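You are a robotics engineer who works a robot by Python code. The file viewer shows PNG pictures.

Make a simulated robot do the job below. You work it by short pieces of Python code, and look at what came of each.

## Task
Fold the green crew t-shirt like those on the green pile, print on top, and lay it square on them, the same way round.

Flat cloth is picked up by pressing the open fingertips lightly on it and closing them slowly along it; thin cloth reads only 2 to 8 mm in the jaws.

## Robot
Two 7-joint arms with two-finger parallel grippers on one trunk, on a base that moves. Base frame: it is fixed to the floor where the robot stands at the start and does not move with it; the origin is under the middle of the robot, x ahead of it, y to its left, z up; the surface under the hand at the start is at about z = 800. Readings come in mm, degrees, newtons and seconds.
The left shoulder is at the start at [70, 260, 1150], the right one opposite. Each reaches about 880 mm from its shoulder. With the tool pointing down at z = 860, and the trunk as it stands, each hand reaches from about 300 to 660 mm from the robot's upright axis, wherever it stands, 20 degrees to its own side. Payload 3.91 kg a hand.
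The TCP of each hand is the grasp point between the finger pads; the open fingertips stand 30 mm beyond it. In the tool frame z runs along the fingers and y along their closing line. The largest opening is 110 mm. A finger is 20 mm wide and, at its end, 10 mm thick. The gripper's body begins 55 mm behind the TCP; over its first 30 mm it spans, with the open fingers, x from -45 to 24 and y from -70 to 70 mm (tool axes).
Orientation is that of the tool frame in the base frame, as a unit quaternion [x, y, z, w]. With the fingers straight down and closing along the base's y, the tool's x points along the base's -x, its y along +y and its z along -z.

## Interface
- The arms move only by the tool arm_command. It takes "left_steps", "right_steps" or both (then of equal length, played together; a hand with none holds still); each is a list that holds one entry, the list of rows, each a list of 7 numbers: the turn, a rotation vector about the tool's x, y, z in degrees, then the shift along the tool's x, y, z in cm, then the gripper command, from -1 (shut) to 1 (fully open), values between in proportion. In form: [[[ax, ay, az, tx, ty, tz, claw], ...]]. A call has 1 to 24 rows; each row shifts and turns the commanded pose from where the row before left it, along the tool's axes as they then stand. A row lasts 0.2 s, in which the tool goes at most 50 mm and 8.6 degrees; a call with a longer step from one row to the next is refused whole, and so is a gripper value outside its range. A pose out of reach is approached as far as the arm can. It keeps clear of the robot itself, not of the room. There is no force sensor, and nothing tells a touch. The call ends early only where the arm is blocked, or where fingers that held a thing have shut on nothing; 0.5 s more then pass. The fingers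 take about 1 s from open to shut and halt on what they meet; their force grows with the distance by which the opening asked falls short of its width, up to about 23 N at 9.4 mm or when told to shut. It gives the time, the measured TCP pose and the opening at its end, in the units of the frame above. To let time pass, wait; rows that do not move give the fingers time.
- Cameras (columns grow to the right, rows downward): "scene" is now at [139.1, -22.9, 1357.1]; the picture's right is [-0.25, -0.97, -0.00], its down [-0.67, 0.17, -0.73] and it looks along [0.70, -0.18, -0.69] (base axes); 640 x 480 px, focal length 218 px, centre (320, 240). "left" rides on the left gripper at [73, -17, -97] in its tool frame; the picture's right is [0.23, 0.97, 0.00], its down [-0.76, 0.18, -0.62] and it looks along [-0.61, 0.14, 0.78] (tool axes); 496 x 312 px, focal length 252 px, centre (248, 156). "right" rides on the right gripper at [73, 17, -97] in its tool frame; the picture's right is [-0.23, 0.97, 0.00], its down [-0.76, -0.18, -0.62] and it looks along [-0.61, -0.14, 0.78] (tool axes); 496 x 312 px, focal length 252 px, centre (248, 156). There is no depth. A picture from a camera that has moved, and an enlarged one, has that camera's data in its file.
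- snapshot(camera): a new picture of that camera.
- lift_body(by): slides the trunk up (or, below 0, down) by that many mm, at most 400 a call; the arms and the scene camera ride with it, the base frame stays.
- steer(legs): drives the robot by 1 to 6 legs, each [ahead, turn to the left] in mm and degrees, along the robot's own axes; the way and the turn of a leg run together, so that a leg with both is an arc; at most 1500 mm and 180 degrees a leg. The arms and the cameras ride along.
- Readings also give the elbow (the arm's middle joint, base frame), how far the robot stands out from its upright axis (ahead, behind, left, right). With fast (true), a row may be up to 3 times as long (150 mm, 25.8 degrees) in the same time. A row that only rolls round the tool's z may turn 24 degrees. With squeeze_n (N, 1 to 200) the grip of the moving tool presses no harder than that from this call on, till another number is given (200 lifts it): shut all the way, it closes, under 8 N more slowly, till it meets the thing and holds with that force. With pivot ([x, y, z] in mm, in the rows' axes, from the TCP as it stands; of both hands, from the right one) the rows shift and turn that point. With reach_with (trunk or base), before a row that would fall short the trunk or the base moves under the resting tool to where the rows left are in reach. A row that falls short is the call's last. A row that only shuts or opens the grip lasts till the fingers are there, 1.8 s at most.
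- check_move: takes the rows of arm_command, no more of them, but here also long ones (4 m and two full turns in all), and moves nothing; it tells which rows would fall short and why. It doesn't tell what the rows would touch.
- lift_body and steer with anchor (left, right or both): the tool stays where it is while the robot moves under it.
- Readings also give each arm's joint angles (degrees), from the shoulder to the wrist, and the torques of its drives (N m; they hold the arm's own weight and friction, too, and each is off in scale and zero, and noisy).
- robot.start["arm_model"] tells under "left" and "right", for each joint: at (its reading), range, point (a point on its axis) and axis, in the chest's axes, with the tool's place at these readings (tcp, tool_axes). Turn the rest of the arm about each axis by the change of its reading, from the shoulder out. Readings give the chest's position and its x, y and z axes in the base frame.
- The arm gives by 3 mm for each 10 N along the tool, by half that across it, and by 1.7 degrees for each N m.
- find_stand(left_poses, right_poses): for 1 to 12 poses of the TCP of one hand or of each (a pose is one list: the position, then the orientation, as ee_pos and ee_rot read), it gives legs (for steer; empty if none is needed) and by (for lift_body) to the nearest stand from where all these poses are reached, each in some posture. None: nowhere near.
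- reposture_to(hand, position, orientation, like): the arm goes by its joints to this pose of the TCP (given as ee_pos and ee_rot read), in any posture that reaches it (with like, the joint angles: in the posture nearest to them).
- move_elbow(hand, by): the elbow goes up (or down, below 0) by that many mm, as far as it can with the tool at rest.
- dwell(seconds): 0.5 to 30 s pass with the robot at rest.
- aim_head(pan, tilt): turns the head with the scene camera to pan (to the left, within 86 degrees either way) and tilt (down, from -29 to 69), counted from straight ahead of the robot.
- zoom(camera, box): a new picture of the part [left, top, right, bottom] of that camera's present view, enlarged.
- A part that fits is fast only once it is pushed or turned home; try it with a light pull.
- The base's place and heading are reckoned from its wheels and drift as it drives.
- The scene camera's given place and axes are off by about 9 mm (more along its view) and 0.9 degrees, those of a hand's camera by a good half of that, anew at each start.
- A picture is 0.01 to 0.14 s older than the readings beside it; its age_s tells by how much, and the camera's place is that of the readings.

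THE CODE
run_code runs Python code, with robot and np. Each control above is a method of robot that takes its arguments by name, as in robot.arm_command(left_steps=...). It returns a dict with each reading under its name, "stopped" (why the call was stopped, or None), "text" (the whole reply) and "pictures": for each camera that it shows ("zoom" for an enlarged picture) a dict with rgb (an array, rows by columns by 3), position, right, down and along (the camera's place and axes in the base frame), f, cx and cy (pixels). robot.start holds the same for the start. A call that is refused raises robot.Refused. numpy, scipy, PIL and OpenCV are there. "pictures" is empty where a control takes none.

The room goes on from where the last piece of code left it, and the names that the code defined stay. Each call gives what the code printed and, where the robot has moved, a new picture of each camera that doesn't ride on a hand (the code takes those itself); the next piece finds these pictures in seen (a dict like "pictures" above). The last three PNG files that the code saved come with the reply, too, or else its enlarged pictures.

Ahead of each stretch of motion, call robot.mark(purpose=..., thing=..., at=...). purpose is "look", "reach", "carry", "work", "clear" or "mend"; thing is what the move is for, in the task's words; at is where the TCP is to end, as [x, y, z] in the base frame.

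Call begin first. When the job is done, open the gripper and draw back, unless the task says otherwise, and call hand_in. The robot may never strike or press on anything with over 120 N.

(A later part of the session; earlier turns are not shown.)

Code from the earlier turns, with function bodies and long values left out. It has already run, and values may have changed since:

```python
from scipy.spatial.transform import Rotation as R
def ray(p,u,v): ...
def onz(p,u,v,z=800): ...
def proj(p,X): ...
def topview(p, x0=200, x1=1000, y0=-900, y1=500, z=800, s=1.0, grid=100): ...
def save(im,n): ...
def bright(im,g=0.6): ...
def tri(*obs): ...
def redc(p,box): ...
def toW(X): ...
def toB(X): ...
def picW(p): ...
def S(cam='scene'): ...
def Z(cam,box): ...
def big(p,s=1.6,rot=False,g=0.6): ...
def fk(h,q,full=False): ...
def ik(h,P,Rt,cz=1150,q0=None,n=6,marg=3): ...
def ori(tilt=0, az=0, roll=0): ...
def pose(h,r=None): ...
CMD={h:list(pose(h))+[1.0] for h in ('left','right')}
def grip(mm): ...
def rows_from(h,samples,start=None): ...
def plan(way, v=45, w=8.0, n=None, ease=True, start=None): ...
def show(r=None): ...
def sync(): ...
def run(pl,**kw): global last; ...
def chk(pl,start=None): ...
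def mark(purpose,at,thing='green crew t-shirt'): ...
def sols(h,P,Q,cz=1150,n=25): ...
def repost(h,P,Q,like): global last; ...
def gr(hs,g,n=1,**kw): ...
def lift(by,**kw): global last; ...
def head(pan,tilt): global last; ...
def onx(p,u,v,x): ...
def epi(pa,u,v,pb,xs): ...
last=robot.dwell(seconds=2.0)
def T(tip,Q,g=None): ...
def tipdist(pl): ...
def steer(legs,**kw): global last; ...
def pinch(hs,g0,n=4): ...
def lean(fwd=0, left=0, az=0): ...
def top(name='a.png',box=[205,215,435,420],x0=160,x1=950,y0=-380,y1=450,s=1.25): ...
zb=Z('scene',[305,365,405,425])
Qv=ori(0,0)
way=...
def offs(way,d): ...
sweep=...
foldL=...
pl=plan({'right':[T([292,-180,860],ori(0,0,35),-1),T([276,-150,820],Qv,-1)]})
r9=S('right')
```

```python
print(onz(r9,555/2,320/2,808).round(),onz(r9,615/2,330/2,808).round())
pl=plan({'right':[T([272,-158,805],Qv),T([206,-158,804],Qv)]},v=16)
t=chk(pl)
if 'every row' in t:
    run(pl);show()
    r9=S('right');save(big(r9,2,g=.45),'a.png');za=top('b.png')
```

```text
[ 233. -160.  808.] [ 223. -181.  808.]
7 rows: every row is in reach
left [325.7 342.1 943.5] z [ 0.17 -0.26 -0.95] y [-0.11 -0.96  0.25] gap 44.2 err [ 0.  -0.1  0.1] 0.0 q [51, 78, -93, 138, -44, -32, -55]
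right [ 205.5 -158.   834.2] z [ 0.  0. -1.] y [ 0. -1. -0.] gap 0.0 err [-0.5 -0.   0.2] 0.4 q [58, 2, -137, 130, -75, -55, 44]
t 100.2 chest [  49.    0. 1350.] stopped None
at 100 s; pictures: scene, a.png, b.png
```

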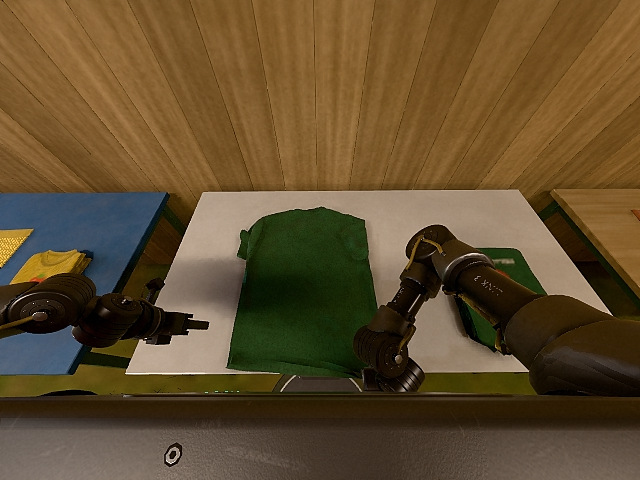

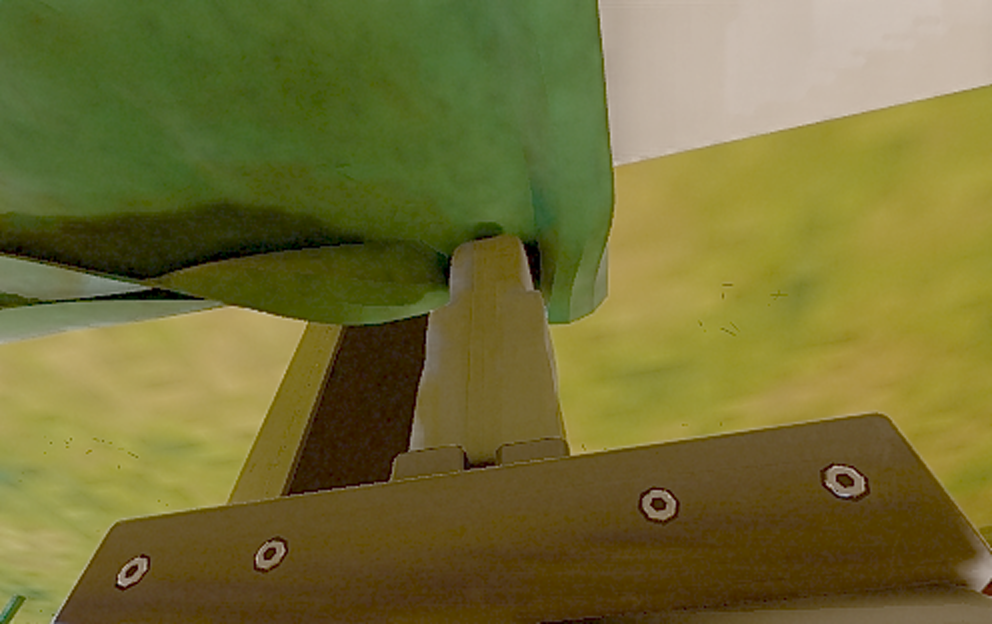

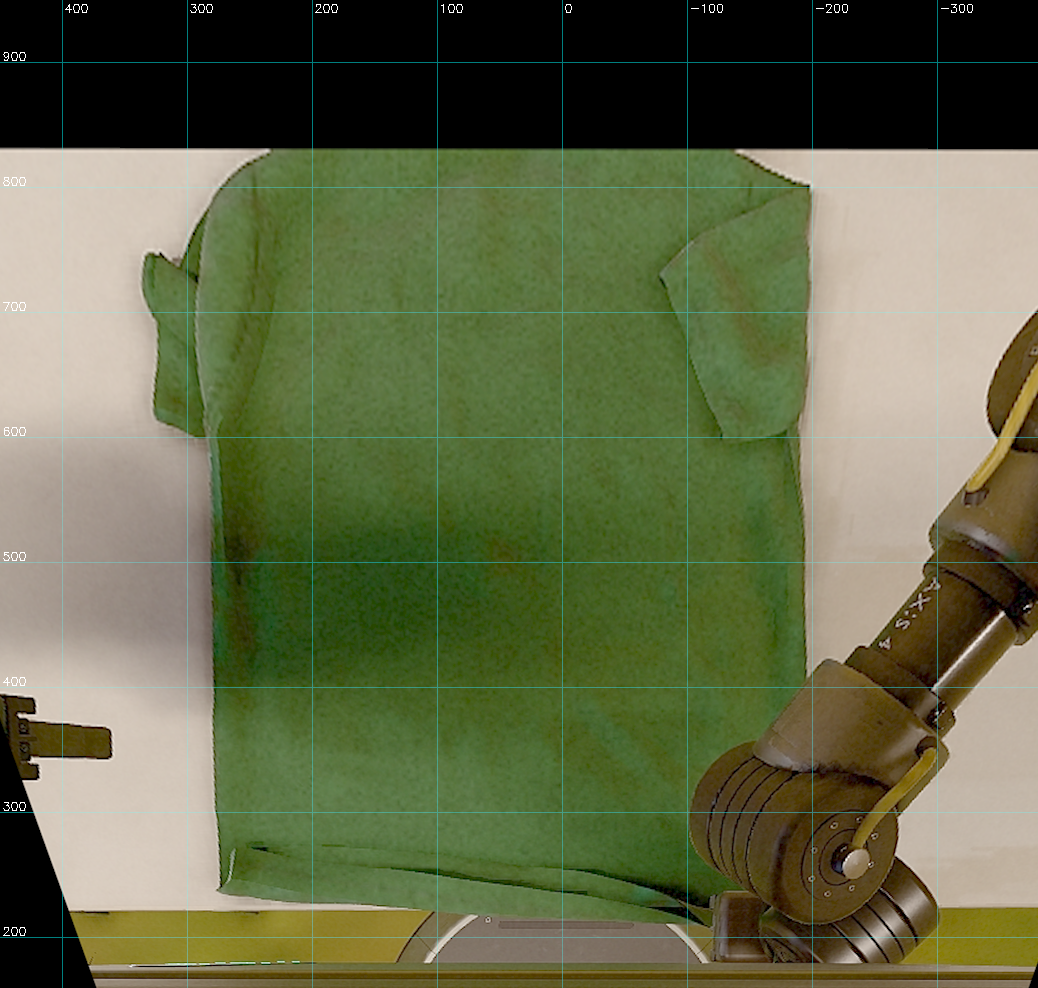

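```python
for ye,l,f in ((260,40,0),(260,45,-10),(230,40,0),(200,35,0),(160,30,0)):
    pl=plan({'right':[T([210,-40,806],lean(0,8)),T([214,90,810],lean(f/2,l*.65)),T([218,ye,813],lean(f,l))]},v=25)
    print(ye,l,f);t=chk(pl)
    if 'every row' in t: break
```

```text
260 40 0
17 rows: every row is in reach
at 100 s; pictures: scene
```

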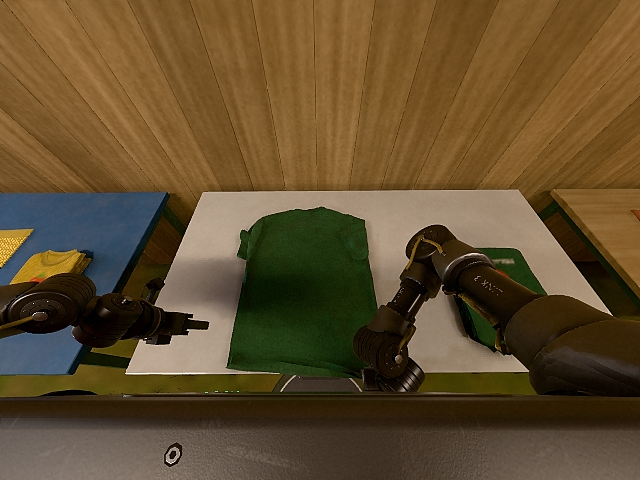

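```python
mark('mend',[218,241,836])
run(pl);show()
r9=S('right');save(big(r9,2,g=.45),'a.png');za=top('b.png',box=[205,195,435,400])
```

```text
left [325.7 342.5 943.2] z [ 0.17 -0.26 -0.95] y [-0.11 -0.96  0.25] gap 44.2 err [ 0.   0.3 -0.2] 0.0 q [51, 78, -93, 138, -44, -32, -55]
right [216.9 241.6 837.3] z [-0.    0.64 -0.77] y [ 0.   -0.77 -0.64] gap 0.0 err [-1.1  0.9  1.3] 0.3 q [42, -14, -117, 88, -19, -43, -24]
t 104.1 chest [4.90e+01 1.00e+00 1.35e+03] stopped None
at 104 s; pictures: scene, a.png, b.png
```

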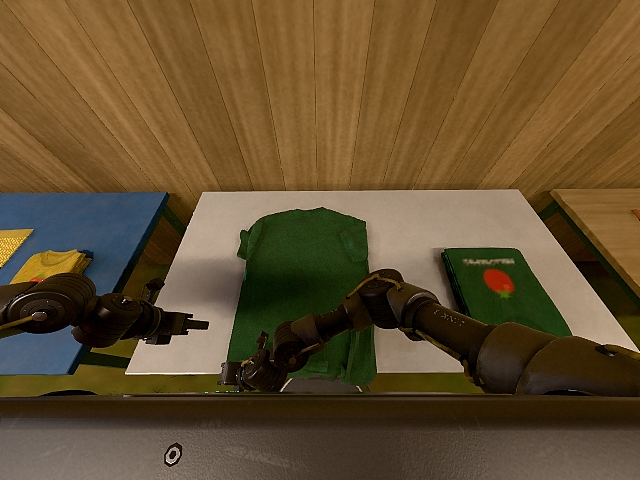

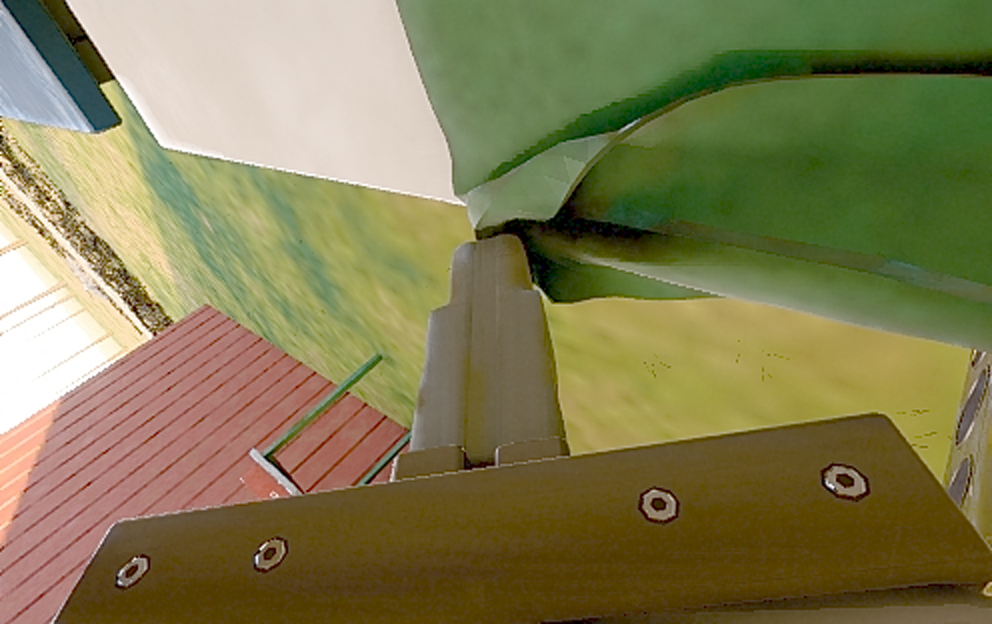

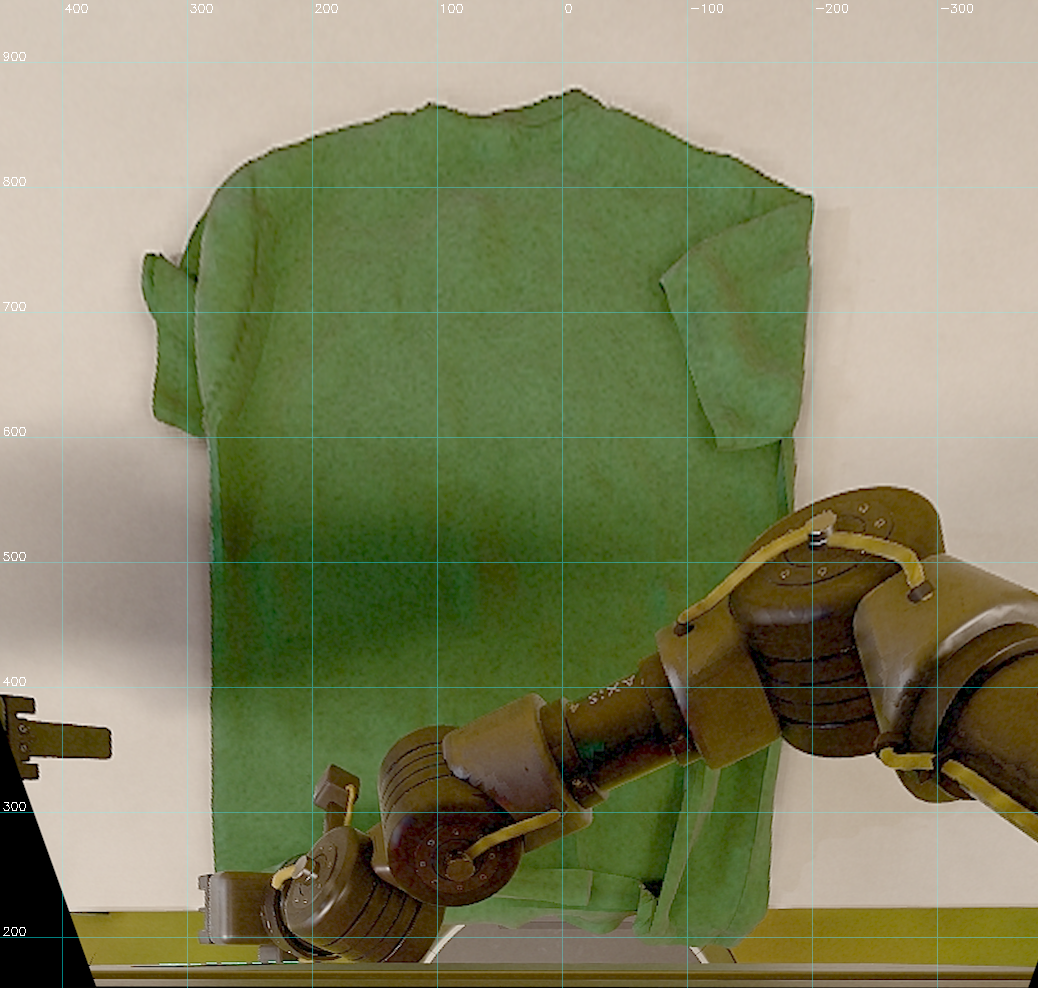

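```python
za=Z('scene',[300,325,400,400]);save(big(za,1.6,g=.4),'a.png')
l8=S('left');save(big(l8,2,g=.5),'b.png')
r9=S('right');save(big(r9,2,g=.45),'c.png')
```

```text
at 105 s; pictures: a.png, b.png, c.png
```

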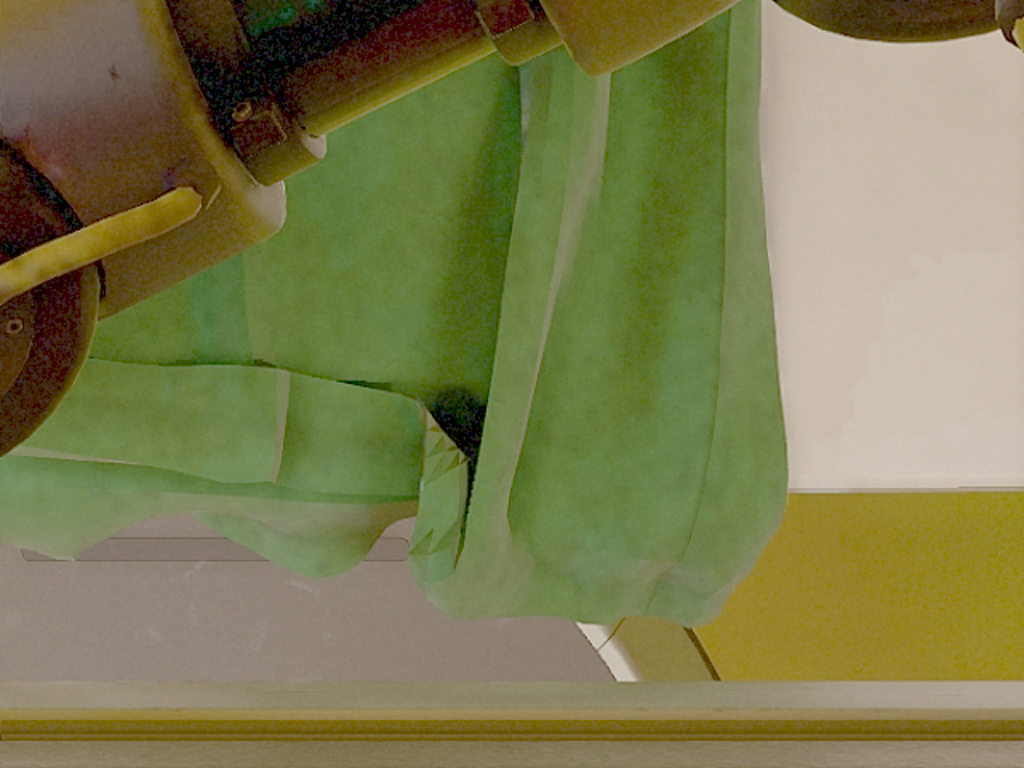

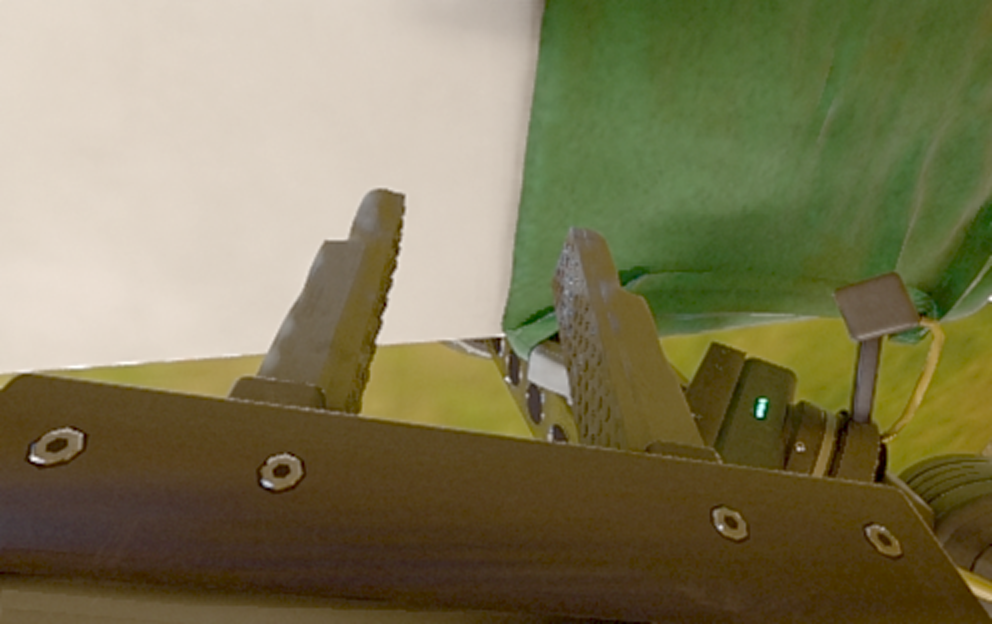

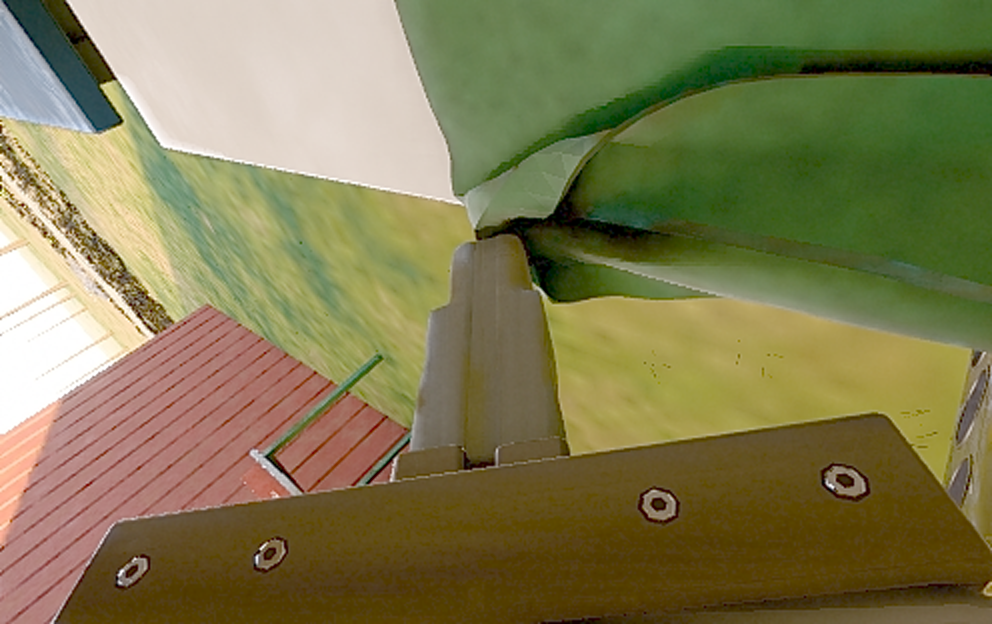

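```python
Qs=CMD['right'][1]
pl=plan({'right':[T([197,268,803],Qs),T([190,255,830],Qs),T([225,120,885],lean(0,28)),T([255,-165,860],lean(0,0),grip(44))]},v=45)
t=chk(pl)
pl2=plan({'left':[T([255,278,860],lean(0,-8),grip(44))]})
t2=chk(pl2)
if 'every row' in t and 'every row' in t2:
    # the left hand starts once the right has left its corner
    n=len(pl['right']);m=len(pl2['left']);pl['left']=[tuple(CMD['left'])]*(n-m)+pl2['left']
    mark('mend',[245,-170,830]);run(pl);show()
    l8=S('left');r9=S('right');save(np.vstack([big(l8,1.8,g=.5),big(r9,1.8,g=.5)]),'a.png');za=top('b.png',box=[205,195,435,400])
```

```text
12 rows: right hand would fall short: row 1 (row 1: the arm would meet the robot's body; short by 8.0 mm and 0.0 degrees; another posture of the arm reaches the last pose; with reach_with the robot looks for a place from which the rows are in reach)
4 rows: every row is in reach
at 105 s; pictures: scene
```

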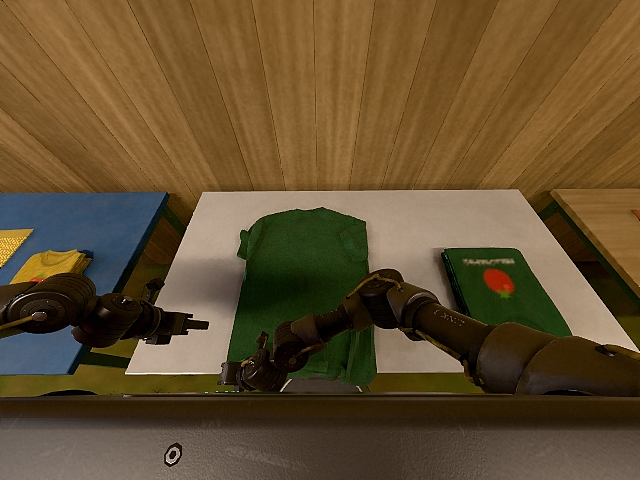

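```python
Qs=lean(-8,42)
def cat(a,b): return {h:a.get(h,[])+b.get(h,[]) for h in set(a)|set(b)}
def endof(pl): return {h:(list(pl[h][-1]) if h in pl else CMD[h]) for h in CMD}
p1=plan({'right':[T([192,266,804],Qs)]},v=16,ease=False)
p2=plan({'right':[T([190,245,835],Qs),T([225,120,885],lean(0,28)),T([255,-165,860],lean(0,0),grip(44))]},v=45,start=endof(p1))
pl=cat(p1,p2);t=chk(pl)
if 'every row' in t:
    n=len(pl['right']);m=len(pl2['left']);pl['left']=[tuple(CMD['left'])]*(n-m)+pl2['left']
    mark('mend',[245,-170,830]);run(pl);show()
    l8=S('left');r9=S('right');save(np.vstack([big(l8,1.8,g=.5),big(r9,1.8,g=.5)]),'a.png');za=top('b.png',box=[205,195,435,400])
```

```text
13 rows: every row is in reach
left [255.6 281.3 890. ] z [-0.   -0.13 -0.99] y [-0.   -0.99  0.13] gap 44.2 err [ 0.6 -0.9  0.3] 0.3 q [50, 56, -103, 140, -63, -48, -20]
right [ 254.4 -165.   890.6] z [ 0.  0. -1.] y [ 0. -1. -0.] gap 43.6 err [-0.6  0.   0.6] 0.3 q [72, 3, -136, 138, -70, -47, 44]
t 108.5 chest [  49.    0. 1350.] stopped None
at 109 s; pictures: scene, a.png, b.png
```

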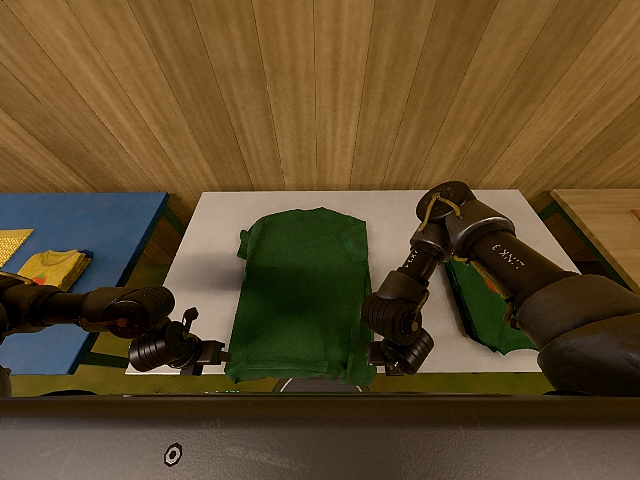

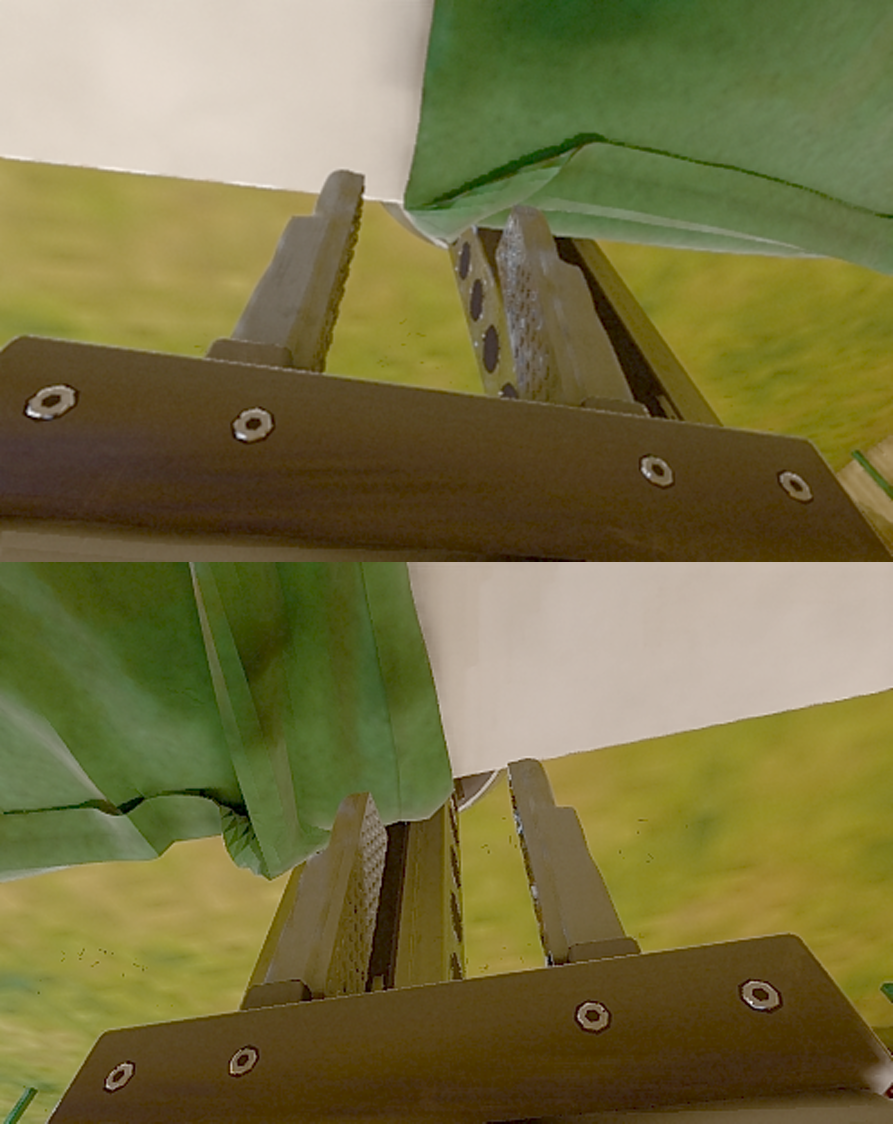

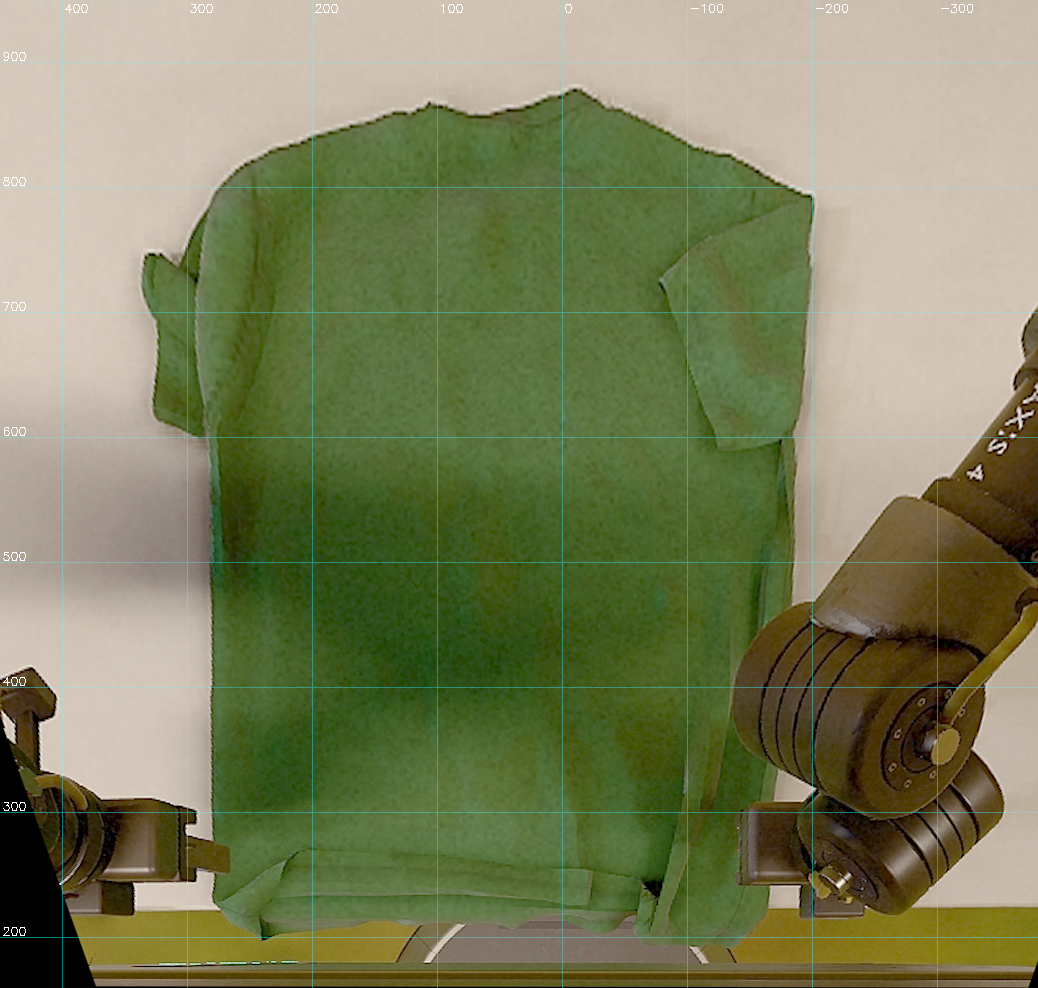

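```python
print(onz(l8,421/1.8,100/1.8,802).round(),onz(l8,413/1.8,160/1.8,802).round(),onz(r9,440/1.8,(720-562)/1.8,802).round(),onz(r9,425/1.8,(640-562)/1.8,802).round())
def pinch(hs,g0,n=4,dz=-0.15):
    pl={h:[(CMD[h][0]+np.array([0,0,dz*(i+1)]),CMD[h][1],grip(g)) for i,g in enumerate(np.linspace(g0,0,n+1)[1:])] for h in hs}
    for h in hs: pl[h]+= [(pl[h][-1][0]+np.array([0,0,-dz*k]),pl[h][-1][1],-1.0) for k in (1,2,3)]
    run(pl)
pl=plan({'left':[T([262,272,825],lean(0,-2)),T([262,272,801.5],lean(0,0))],'right':[T([262,-158,825],lean(0,0)),T([262,-158,801.5],lean(0,0))]},v=25)
t=chk(pl)
if 'every row' in t:
    run(pl);l8=S('left');r9=S('right')
    pinch(['left','right'],44);show()
    l9=S('left');r10=S('right')
    save(np.vstack([np.hstack([big(l8,1.2,g=.5),big(r9,1.2,g=.5)]),np.hstack([big(l9,1.2,g=.5),big(r10,1.2,g=.5)])]),'a.png')
```

```text
[272. 283. 802.] [246. 282. 802.] [ 250. -160.  802.] [ 283. -162.  802.]
4 rows: every row is in reach
left [262.1 270.9 832.5] z [-0.  0. -1.] y [-0. -1. -0.] gap 2.9 err [ 0.1 -1.1  1.1] 0.2 q [47, 44, -107, 129, -69, -53, -11]
right [ 261.5 -157.3  832.2] z [ 0.    0.01 -1.  ] y [ 0.01 -1.   -0.01] gap 3.1 err [-0.5  0.7  0.8] 0.5 q [63, 12, -130, 125, -66, -48, 23]
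t 117.8 chest [  49.    0. 1349.] stopped None
at 118 s; pictures: scene, a.png
```

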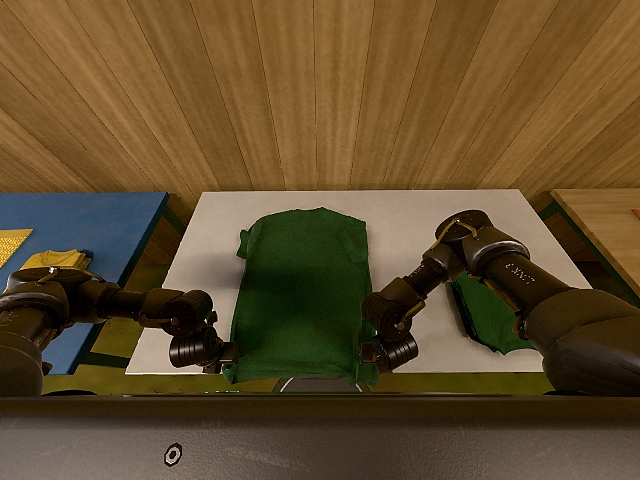

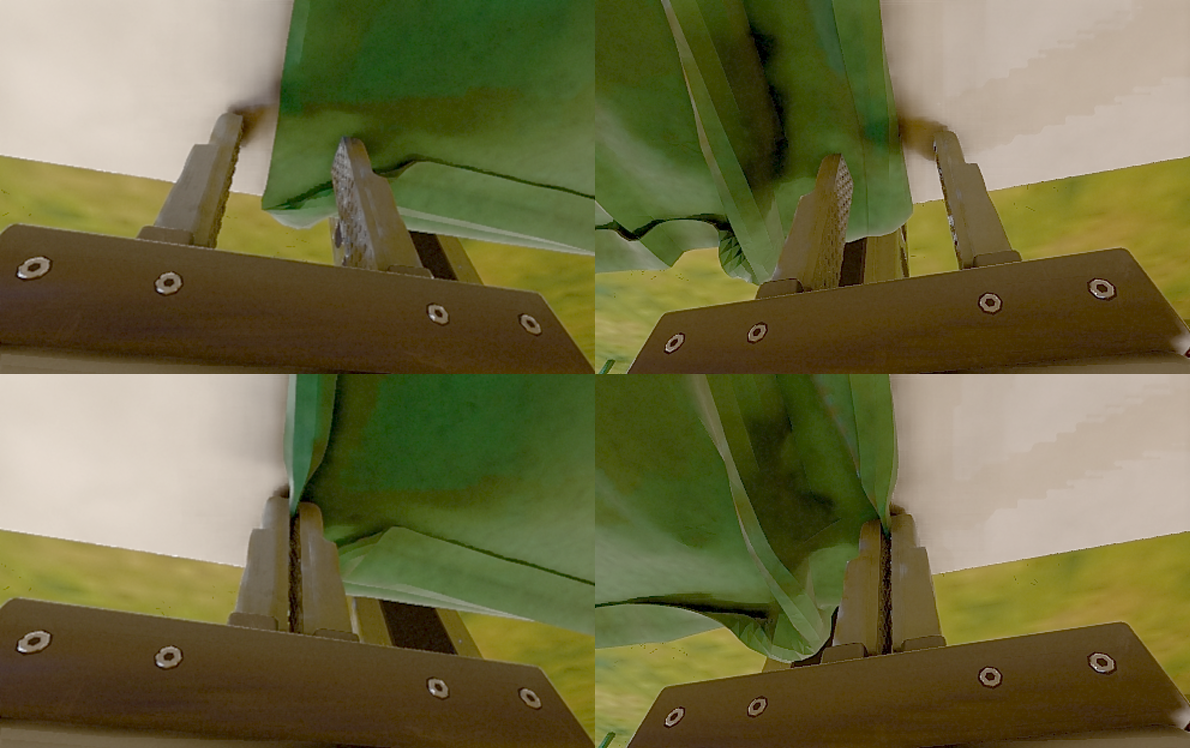

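```python
mark('mend',[265,-175,865])
pl=plan({'left':[T([265,269,838],lean(0,-18))],'right':[T([265,-181,838],lean(0,18))]},v=14,w=5)
t=chk(pl)
if 'every row' in t:
    run(pl);show()
    l9=S('left');r10=S('right');save(np.vstack([big(l9,1.8,g=.5),big(r10,1.8,g=.5)]),'a.png');za=top('b.png',box=[205,195,435,400])
```

```text
5 rows: every row is in reach
left [265.1 277.9 866.8] z [-0.01 -0.3  -0.95] y [ 0.   -0.95  0.3 ] gap 2.7 err [ 0.1 -0.3  0.3] 0.6 q [40, 64, -97, 132, -40, -37, -48]
right [ 265.1 -190.4  866.5] z [-0.    0.31 -0.95] y [ 0.   -0.95 -0.31] gap 3.1 err [ 0.1 -0.1 -0. ] 0.3 q [54, 45, -116, 133, -38, -47, -29]
t 119.9 chest [  49.    0. 1350.] stopped None
at 121 s; pictures: scene, a.png, b.png
```

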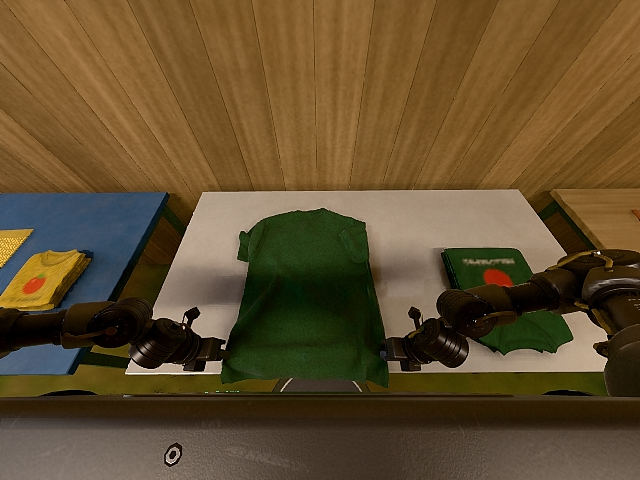

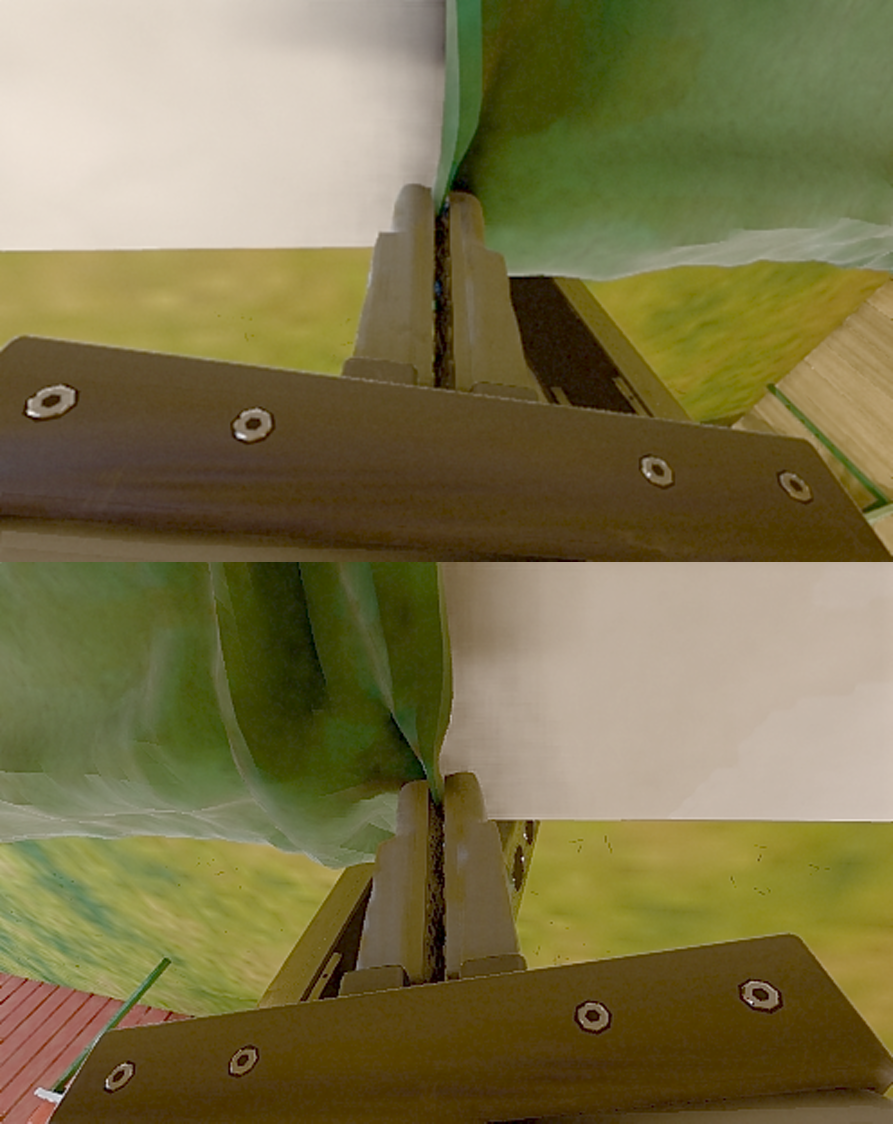

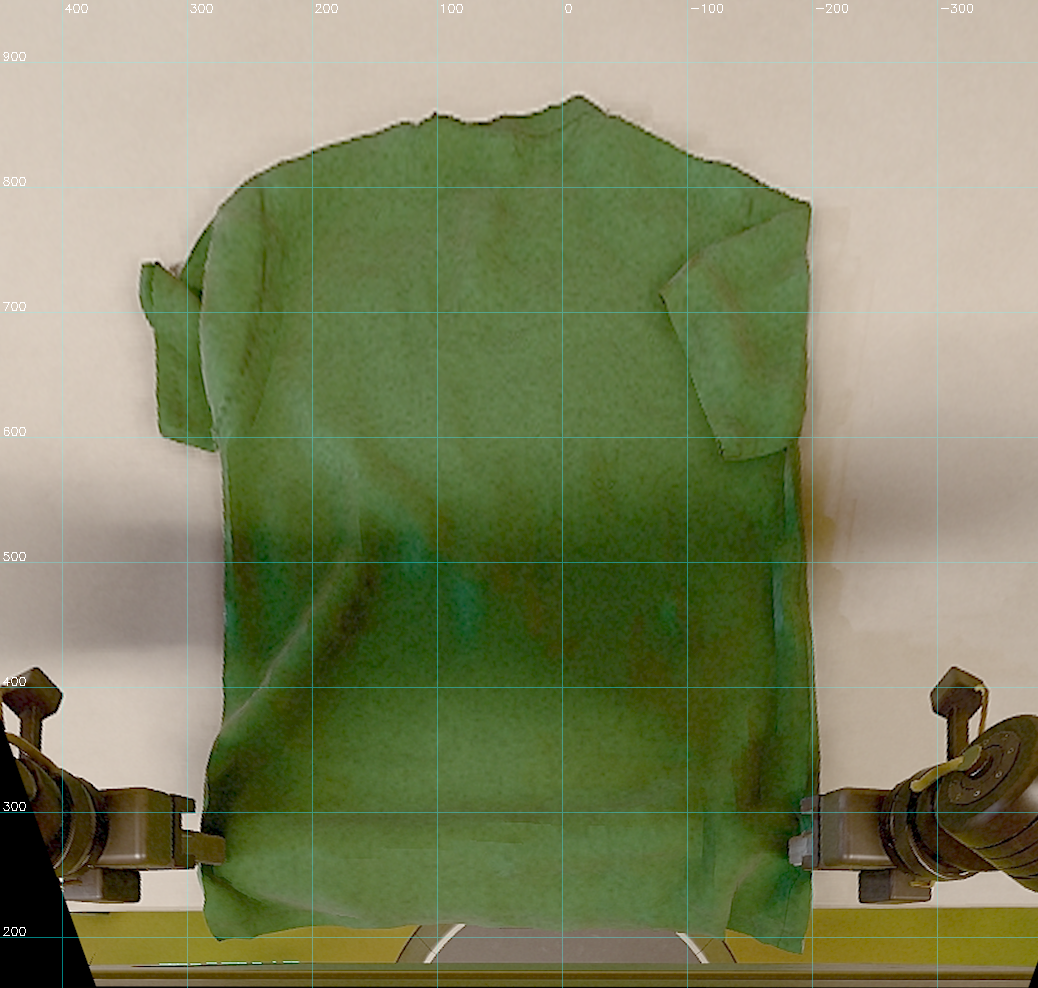

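```python
def offs2(way,dx=0,dz=0,dh=0):
    # emulate a stand: base moved by dx ahead, trunk by dz, turned by dh
    c=toW(last['chest position']);c[2]=0;h0=last['robot x, y, heading'][2]+15.2
    Rh=R.from_euler('z',-dh,degrees=True);f=R.from_euler('z',h0,degrees=True).apply([1,0,0])
    return {h:[(c+Rh.apply(np.array(p)-c-dx*f)-[0,0,dz],Rh*q,g) for p,q,g in ws] for h,ws in way.items()}
for tl in (25,32):
  foldR={'right':[T([265,-186,812],lean(0,5)),T([265,-186,812],lean(0,5)),T([288,-165,850],lean(0,5)),T([290,-105,872],lean(0,-5)),T([290,-55,850],lean(0,-18)),T([290,-34,818],lean(0,-25))],
       'left':[T([520,150,900],ori(tl,-30)),T([705,-97,809],ori(tl,-50)),T([728,-70,840],ori(tl,-50)),T([730,0,850],ori(tl,-50)),T([730,65,840],ori(tl,-50)),T([730,97,815],ori(tl,-50))]}
  for dx,dz,dh in ((0,0,0),(0,-50,-15)):
    print(tl,dx,dz,dh);chk(plan(offs2(foldR,dx,dz,dh)))
```

```text
25 0 0 0
20 rows: left hand would fall short: row 14 (row 14: the arm would meet the robot's body; short by 8.0 mm and 1.0 degrees; another posture of the arm reaches the last pose; with reach_with the robot looks for a place from which the rows are in reach)
right hand would fall short: row 20 (row 20: the arm would meet the robot's body; short by 21.0 mm and 3.0 degrees; the last pose is in reach with the trunk moved by -300.0 mm; with reach_with the robot looks for a place from which the rows are in reach)
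25 0 -50 -15
19 rows: right hand would fall short: row 18, 19 (row 18: joint 2, 5 at its end (1 is at the shoulder); short by 39.0 mm and 8.0 degrees; the last pose is in reach with the trunk moved by -600.0 mm; with reach_with the robot looks for a place from which the rows are in reach)
32 0 0 0
20 rows: right hand would fall short: row 20 (row 20: the arm would meet the robot's body; short by 21.0 mm and 3.0 degrees; the last pose is in reach with the trunk moved by -300.0 mm; with reach_with the robot looks for a place from which the rows are in reach)
32 0 -50 -15
19 rows: right hand would fall short: row 18, 19 (row 18: joint 2, 5 at its end (1 is at the shoulder); short by 40.0 mm and 8.0 degrees; the last pose is in reach with the trunk moved by -600.0 mm; with reach_with the robot looks for a place from which the rows are in reach)
at 121 s; pictures: scene
```

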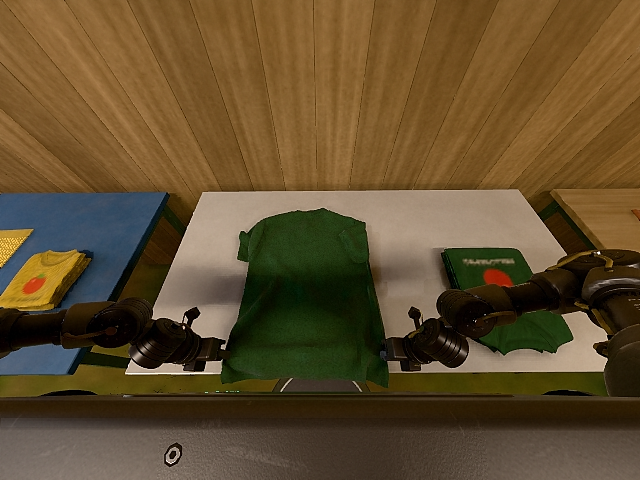

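```python
run(plan({'left':[T([267,268,811],lean(0,-22))],'right':[T([267,-188,811],lean(0,22))]},v=14,w=5))
mark('reach',[690,-85,835])
run({'left':[(CMD['left'][0]+[0,1,1],CMD['left'][1],grip(20)),(CMD['left'][0]+[0,4,6],CMD['left'][1],grip(34))]})
Qk=ori(32,-52)
pl=plan({'left':[T([275,290,860],lean(0,-20),grip(40)),T([480,150,900],ori(25,-40),grip(40)),T([680,-65,862],Qk,grip(40))]},v=48)
t=chk(pl)
if 'every row' in t:
    run(pl);show()
    l9=S('left');save(big(l9,2,g=.45),'a.png');za=top('b.png',box=[205,195,435,400])
```

```text
15 rows: every row is in reach
left [669.3 -52.3 886.5] z [ 0.32 -0.41 -0.85] y [-0.79 -0.62  0.  ] gap 39.8 err [-0.9  0.1 -0.9] 0.4 q [64, 2, -92, 58, -40, -17, -100]
right [ 266.7 -199.1  839.1] z [ 0.    0.38 -0.93] y [ 0.01 -0.93 -0.38] gap 3.1 err [-0.3  0.1  0.3] 0.4 q [47, 51, -113, 127, -26, -41, -47]
t 126.0 chest [  49.    0. 1350.] stopped None
at 126 s; pictures: scene, a.png, b.png
```

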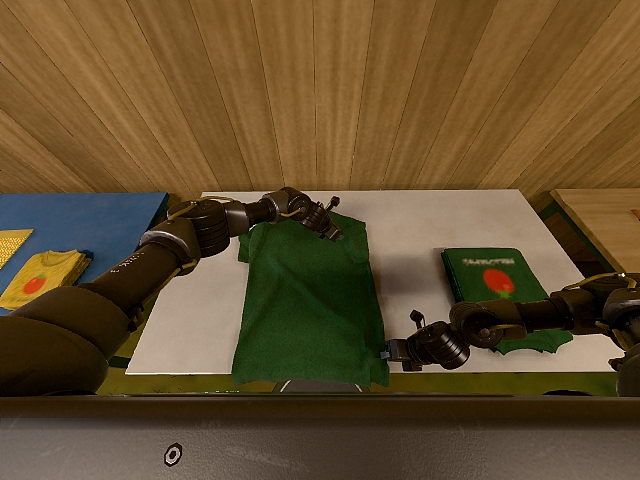

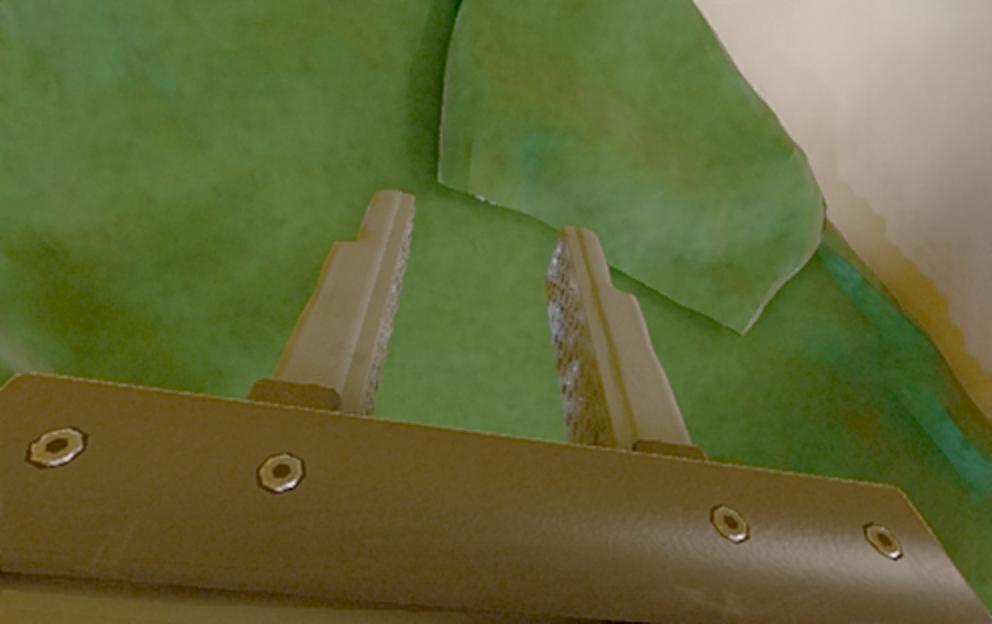

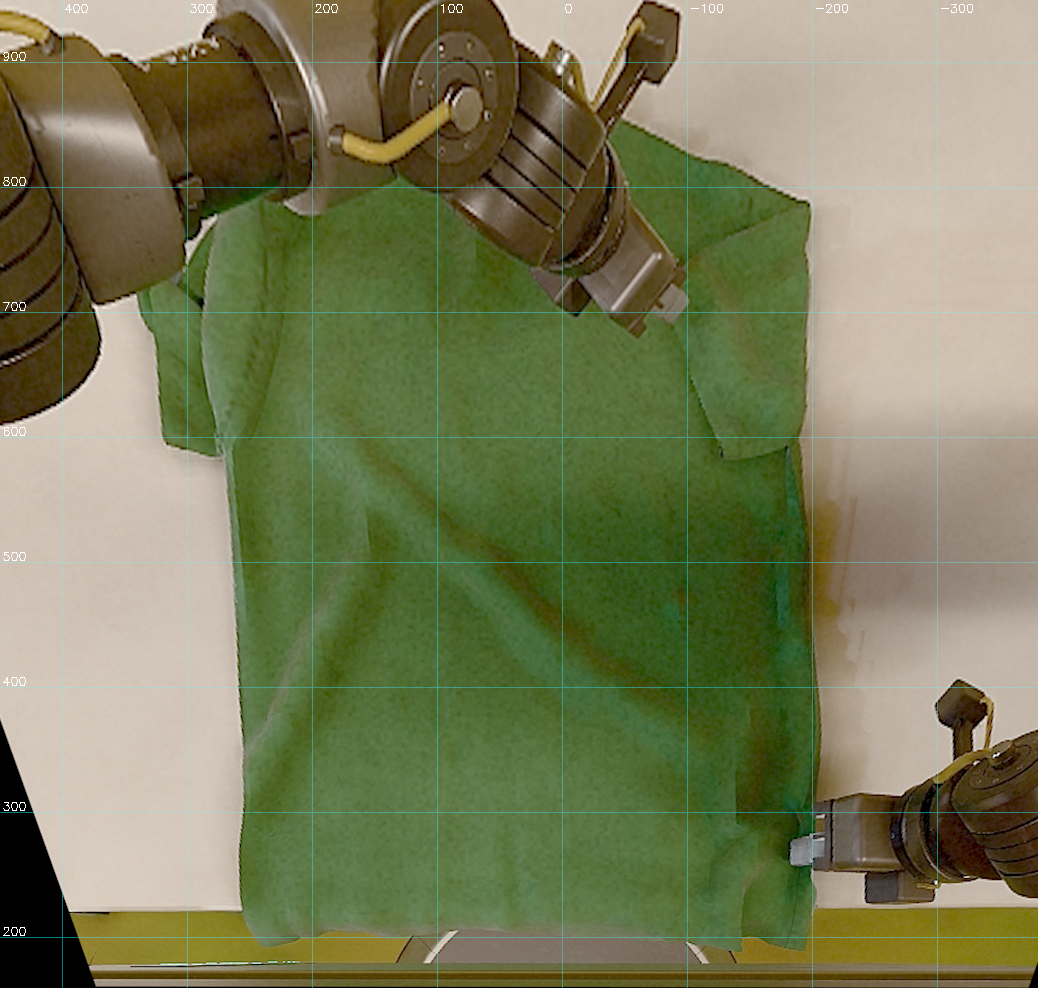

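```python
c0=onz(l9,438/2,182/2,810);c1=onz(l9,445/2,75/2,810);c2=onz(l9,555/2,230/2,808)
print(c0.round(),c1.round(),c2.round(),onz(l9,743/2,335/2,808).round(),tri((l9,743/2,335/2),(za,*proj(za,[582,-128,803]))))
e=(c1-c0)/np.linalg.norm(c1-c0);nin=np.array([e[1],-e[0],0]);print(e,nin)
az=np.degrees(np.arctan2(e[1],e[0]));Qk=ori(30,az)
C=c0+e*17+nin*9;C[2]=809.5;print(az,C)
pl=plan({'left':[T(C-Qk.apply([0,0,25]),Qk),T(C,Qk)]},v=22)
t=chk(pl)
if 'every row' in t:
    run(pl);l8=S('left');pinch(['left'],40);show();l10=S('left')
    save(np.vstack([big(l8,1.8,g=.5),big(l10,1.8,g=.5)]),'a.png')
```

```text
[706. -68. 810.] [733. -95. 810.] [662. -91. 808.] [ 574. -125.  808.] (array([ 576.7, -125.1,  812. ]), [1.3, 1.3])
[ 0.70222369 -0.71195638  0.        ] [-0.71195638 -0.70222369  0.        ]
-45.3943153689943 [711.59520769 -85.98538834 809.5       ]
4 rows: every row is in reach
left [699.8 -75.2 834.1] z [ 0.35 -0.36 -0.87] y [-0.72 -0.7   0.  ] gap 3.1 err [-1.3  0.1 -1.2] 0.4 q [61, -17, -104, 16, -34, 2, -100]
right [ 266.5 -199.4  839.1] z [ 0.    0.38 -0.93] y [ 0.01 -0.93 -0.38] gap 3.1 err [-0.5 -0.2  0.3] 0.4 q [48, 51, -113, 127, -26, -41, -47]
t 134.9 chest [  49.   -0. 1350.] stopped None
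at 135 s; pictures: scene, a.png
```

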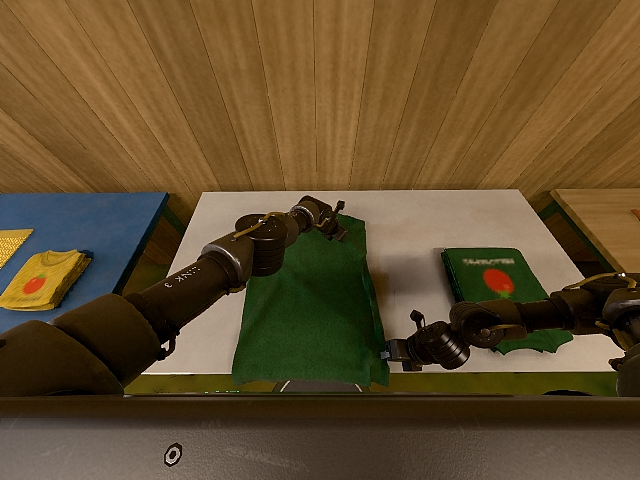

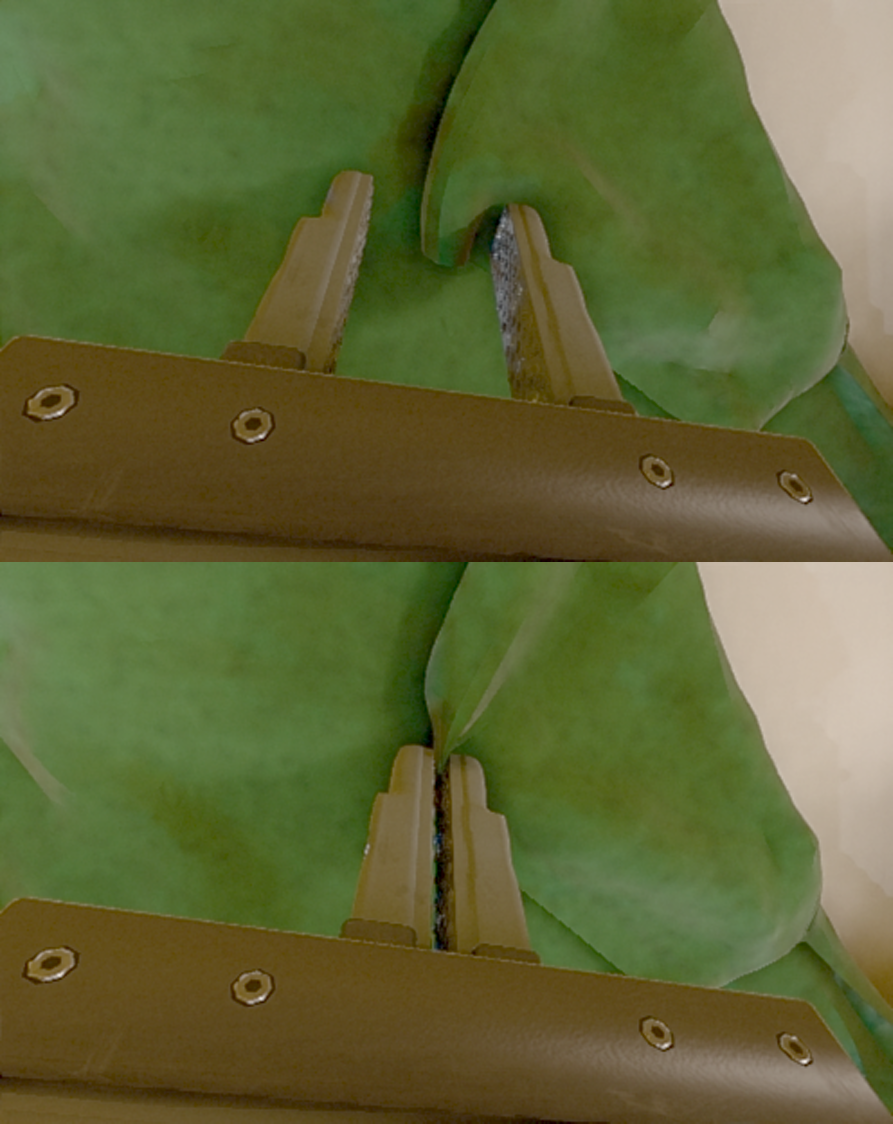

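```python
Qk=CMD['left'][1];Qk2=ori(33,-45)
wayA={'right':[T([277,-172,848],lean(0,14)),T([287,-112,874],lean(0,0))],
      'left':[T([720,-58,845],Qk2),T([731,12,862],Qk2)]}
wayB={'right':[T([287,-62,855],lean(0,-10)),T([287,-38,818],lean(0,-16))],
      'left':[T([731,75,848],Qk2),T([731,106,818],Qk2)]}
pA=plan(wayA,v=24,w=6);pB=plan(wayB,v=24,w=6,start=endof(pA))
t=chk(cat(pA,pB))
if 'every row' in t:
    mark('work',[731,106,845])
    run(pA);show();za=top('a.png',box=[205,195,435,400]);l8=S('left');r9=S('right');save(np.vstack([big(l8,1.8,g=.5),big(r9,1.8,g=.5)]),'b.png')
```

```text
13 rows: every row is in reach
left [718.5  23.7 885.5] z [ 0.38 -0.38 -0.84] y [-0.71 -0.7   0.  ] gap 3.0 err [-0.9  0.2 -1.7] 0.4 q [67, 8, -97, 55, -35, -11, -97]
right [ 286.9 -112.3  904.4] z [ 0.  0. -1.] y [ 0. -1. -0.] gap 3.1 err [-0.1 -0.3  0.4] 0.3 q [75, 0, -127, 133, -72, -36, 42]
t 136.8 chest [  49.   -0. 1350.] stopped None
at 137 s; pictures: scene, a.png, b.png
```

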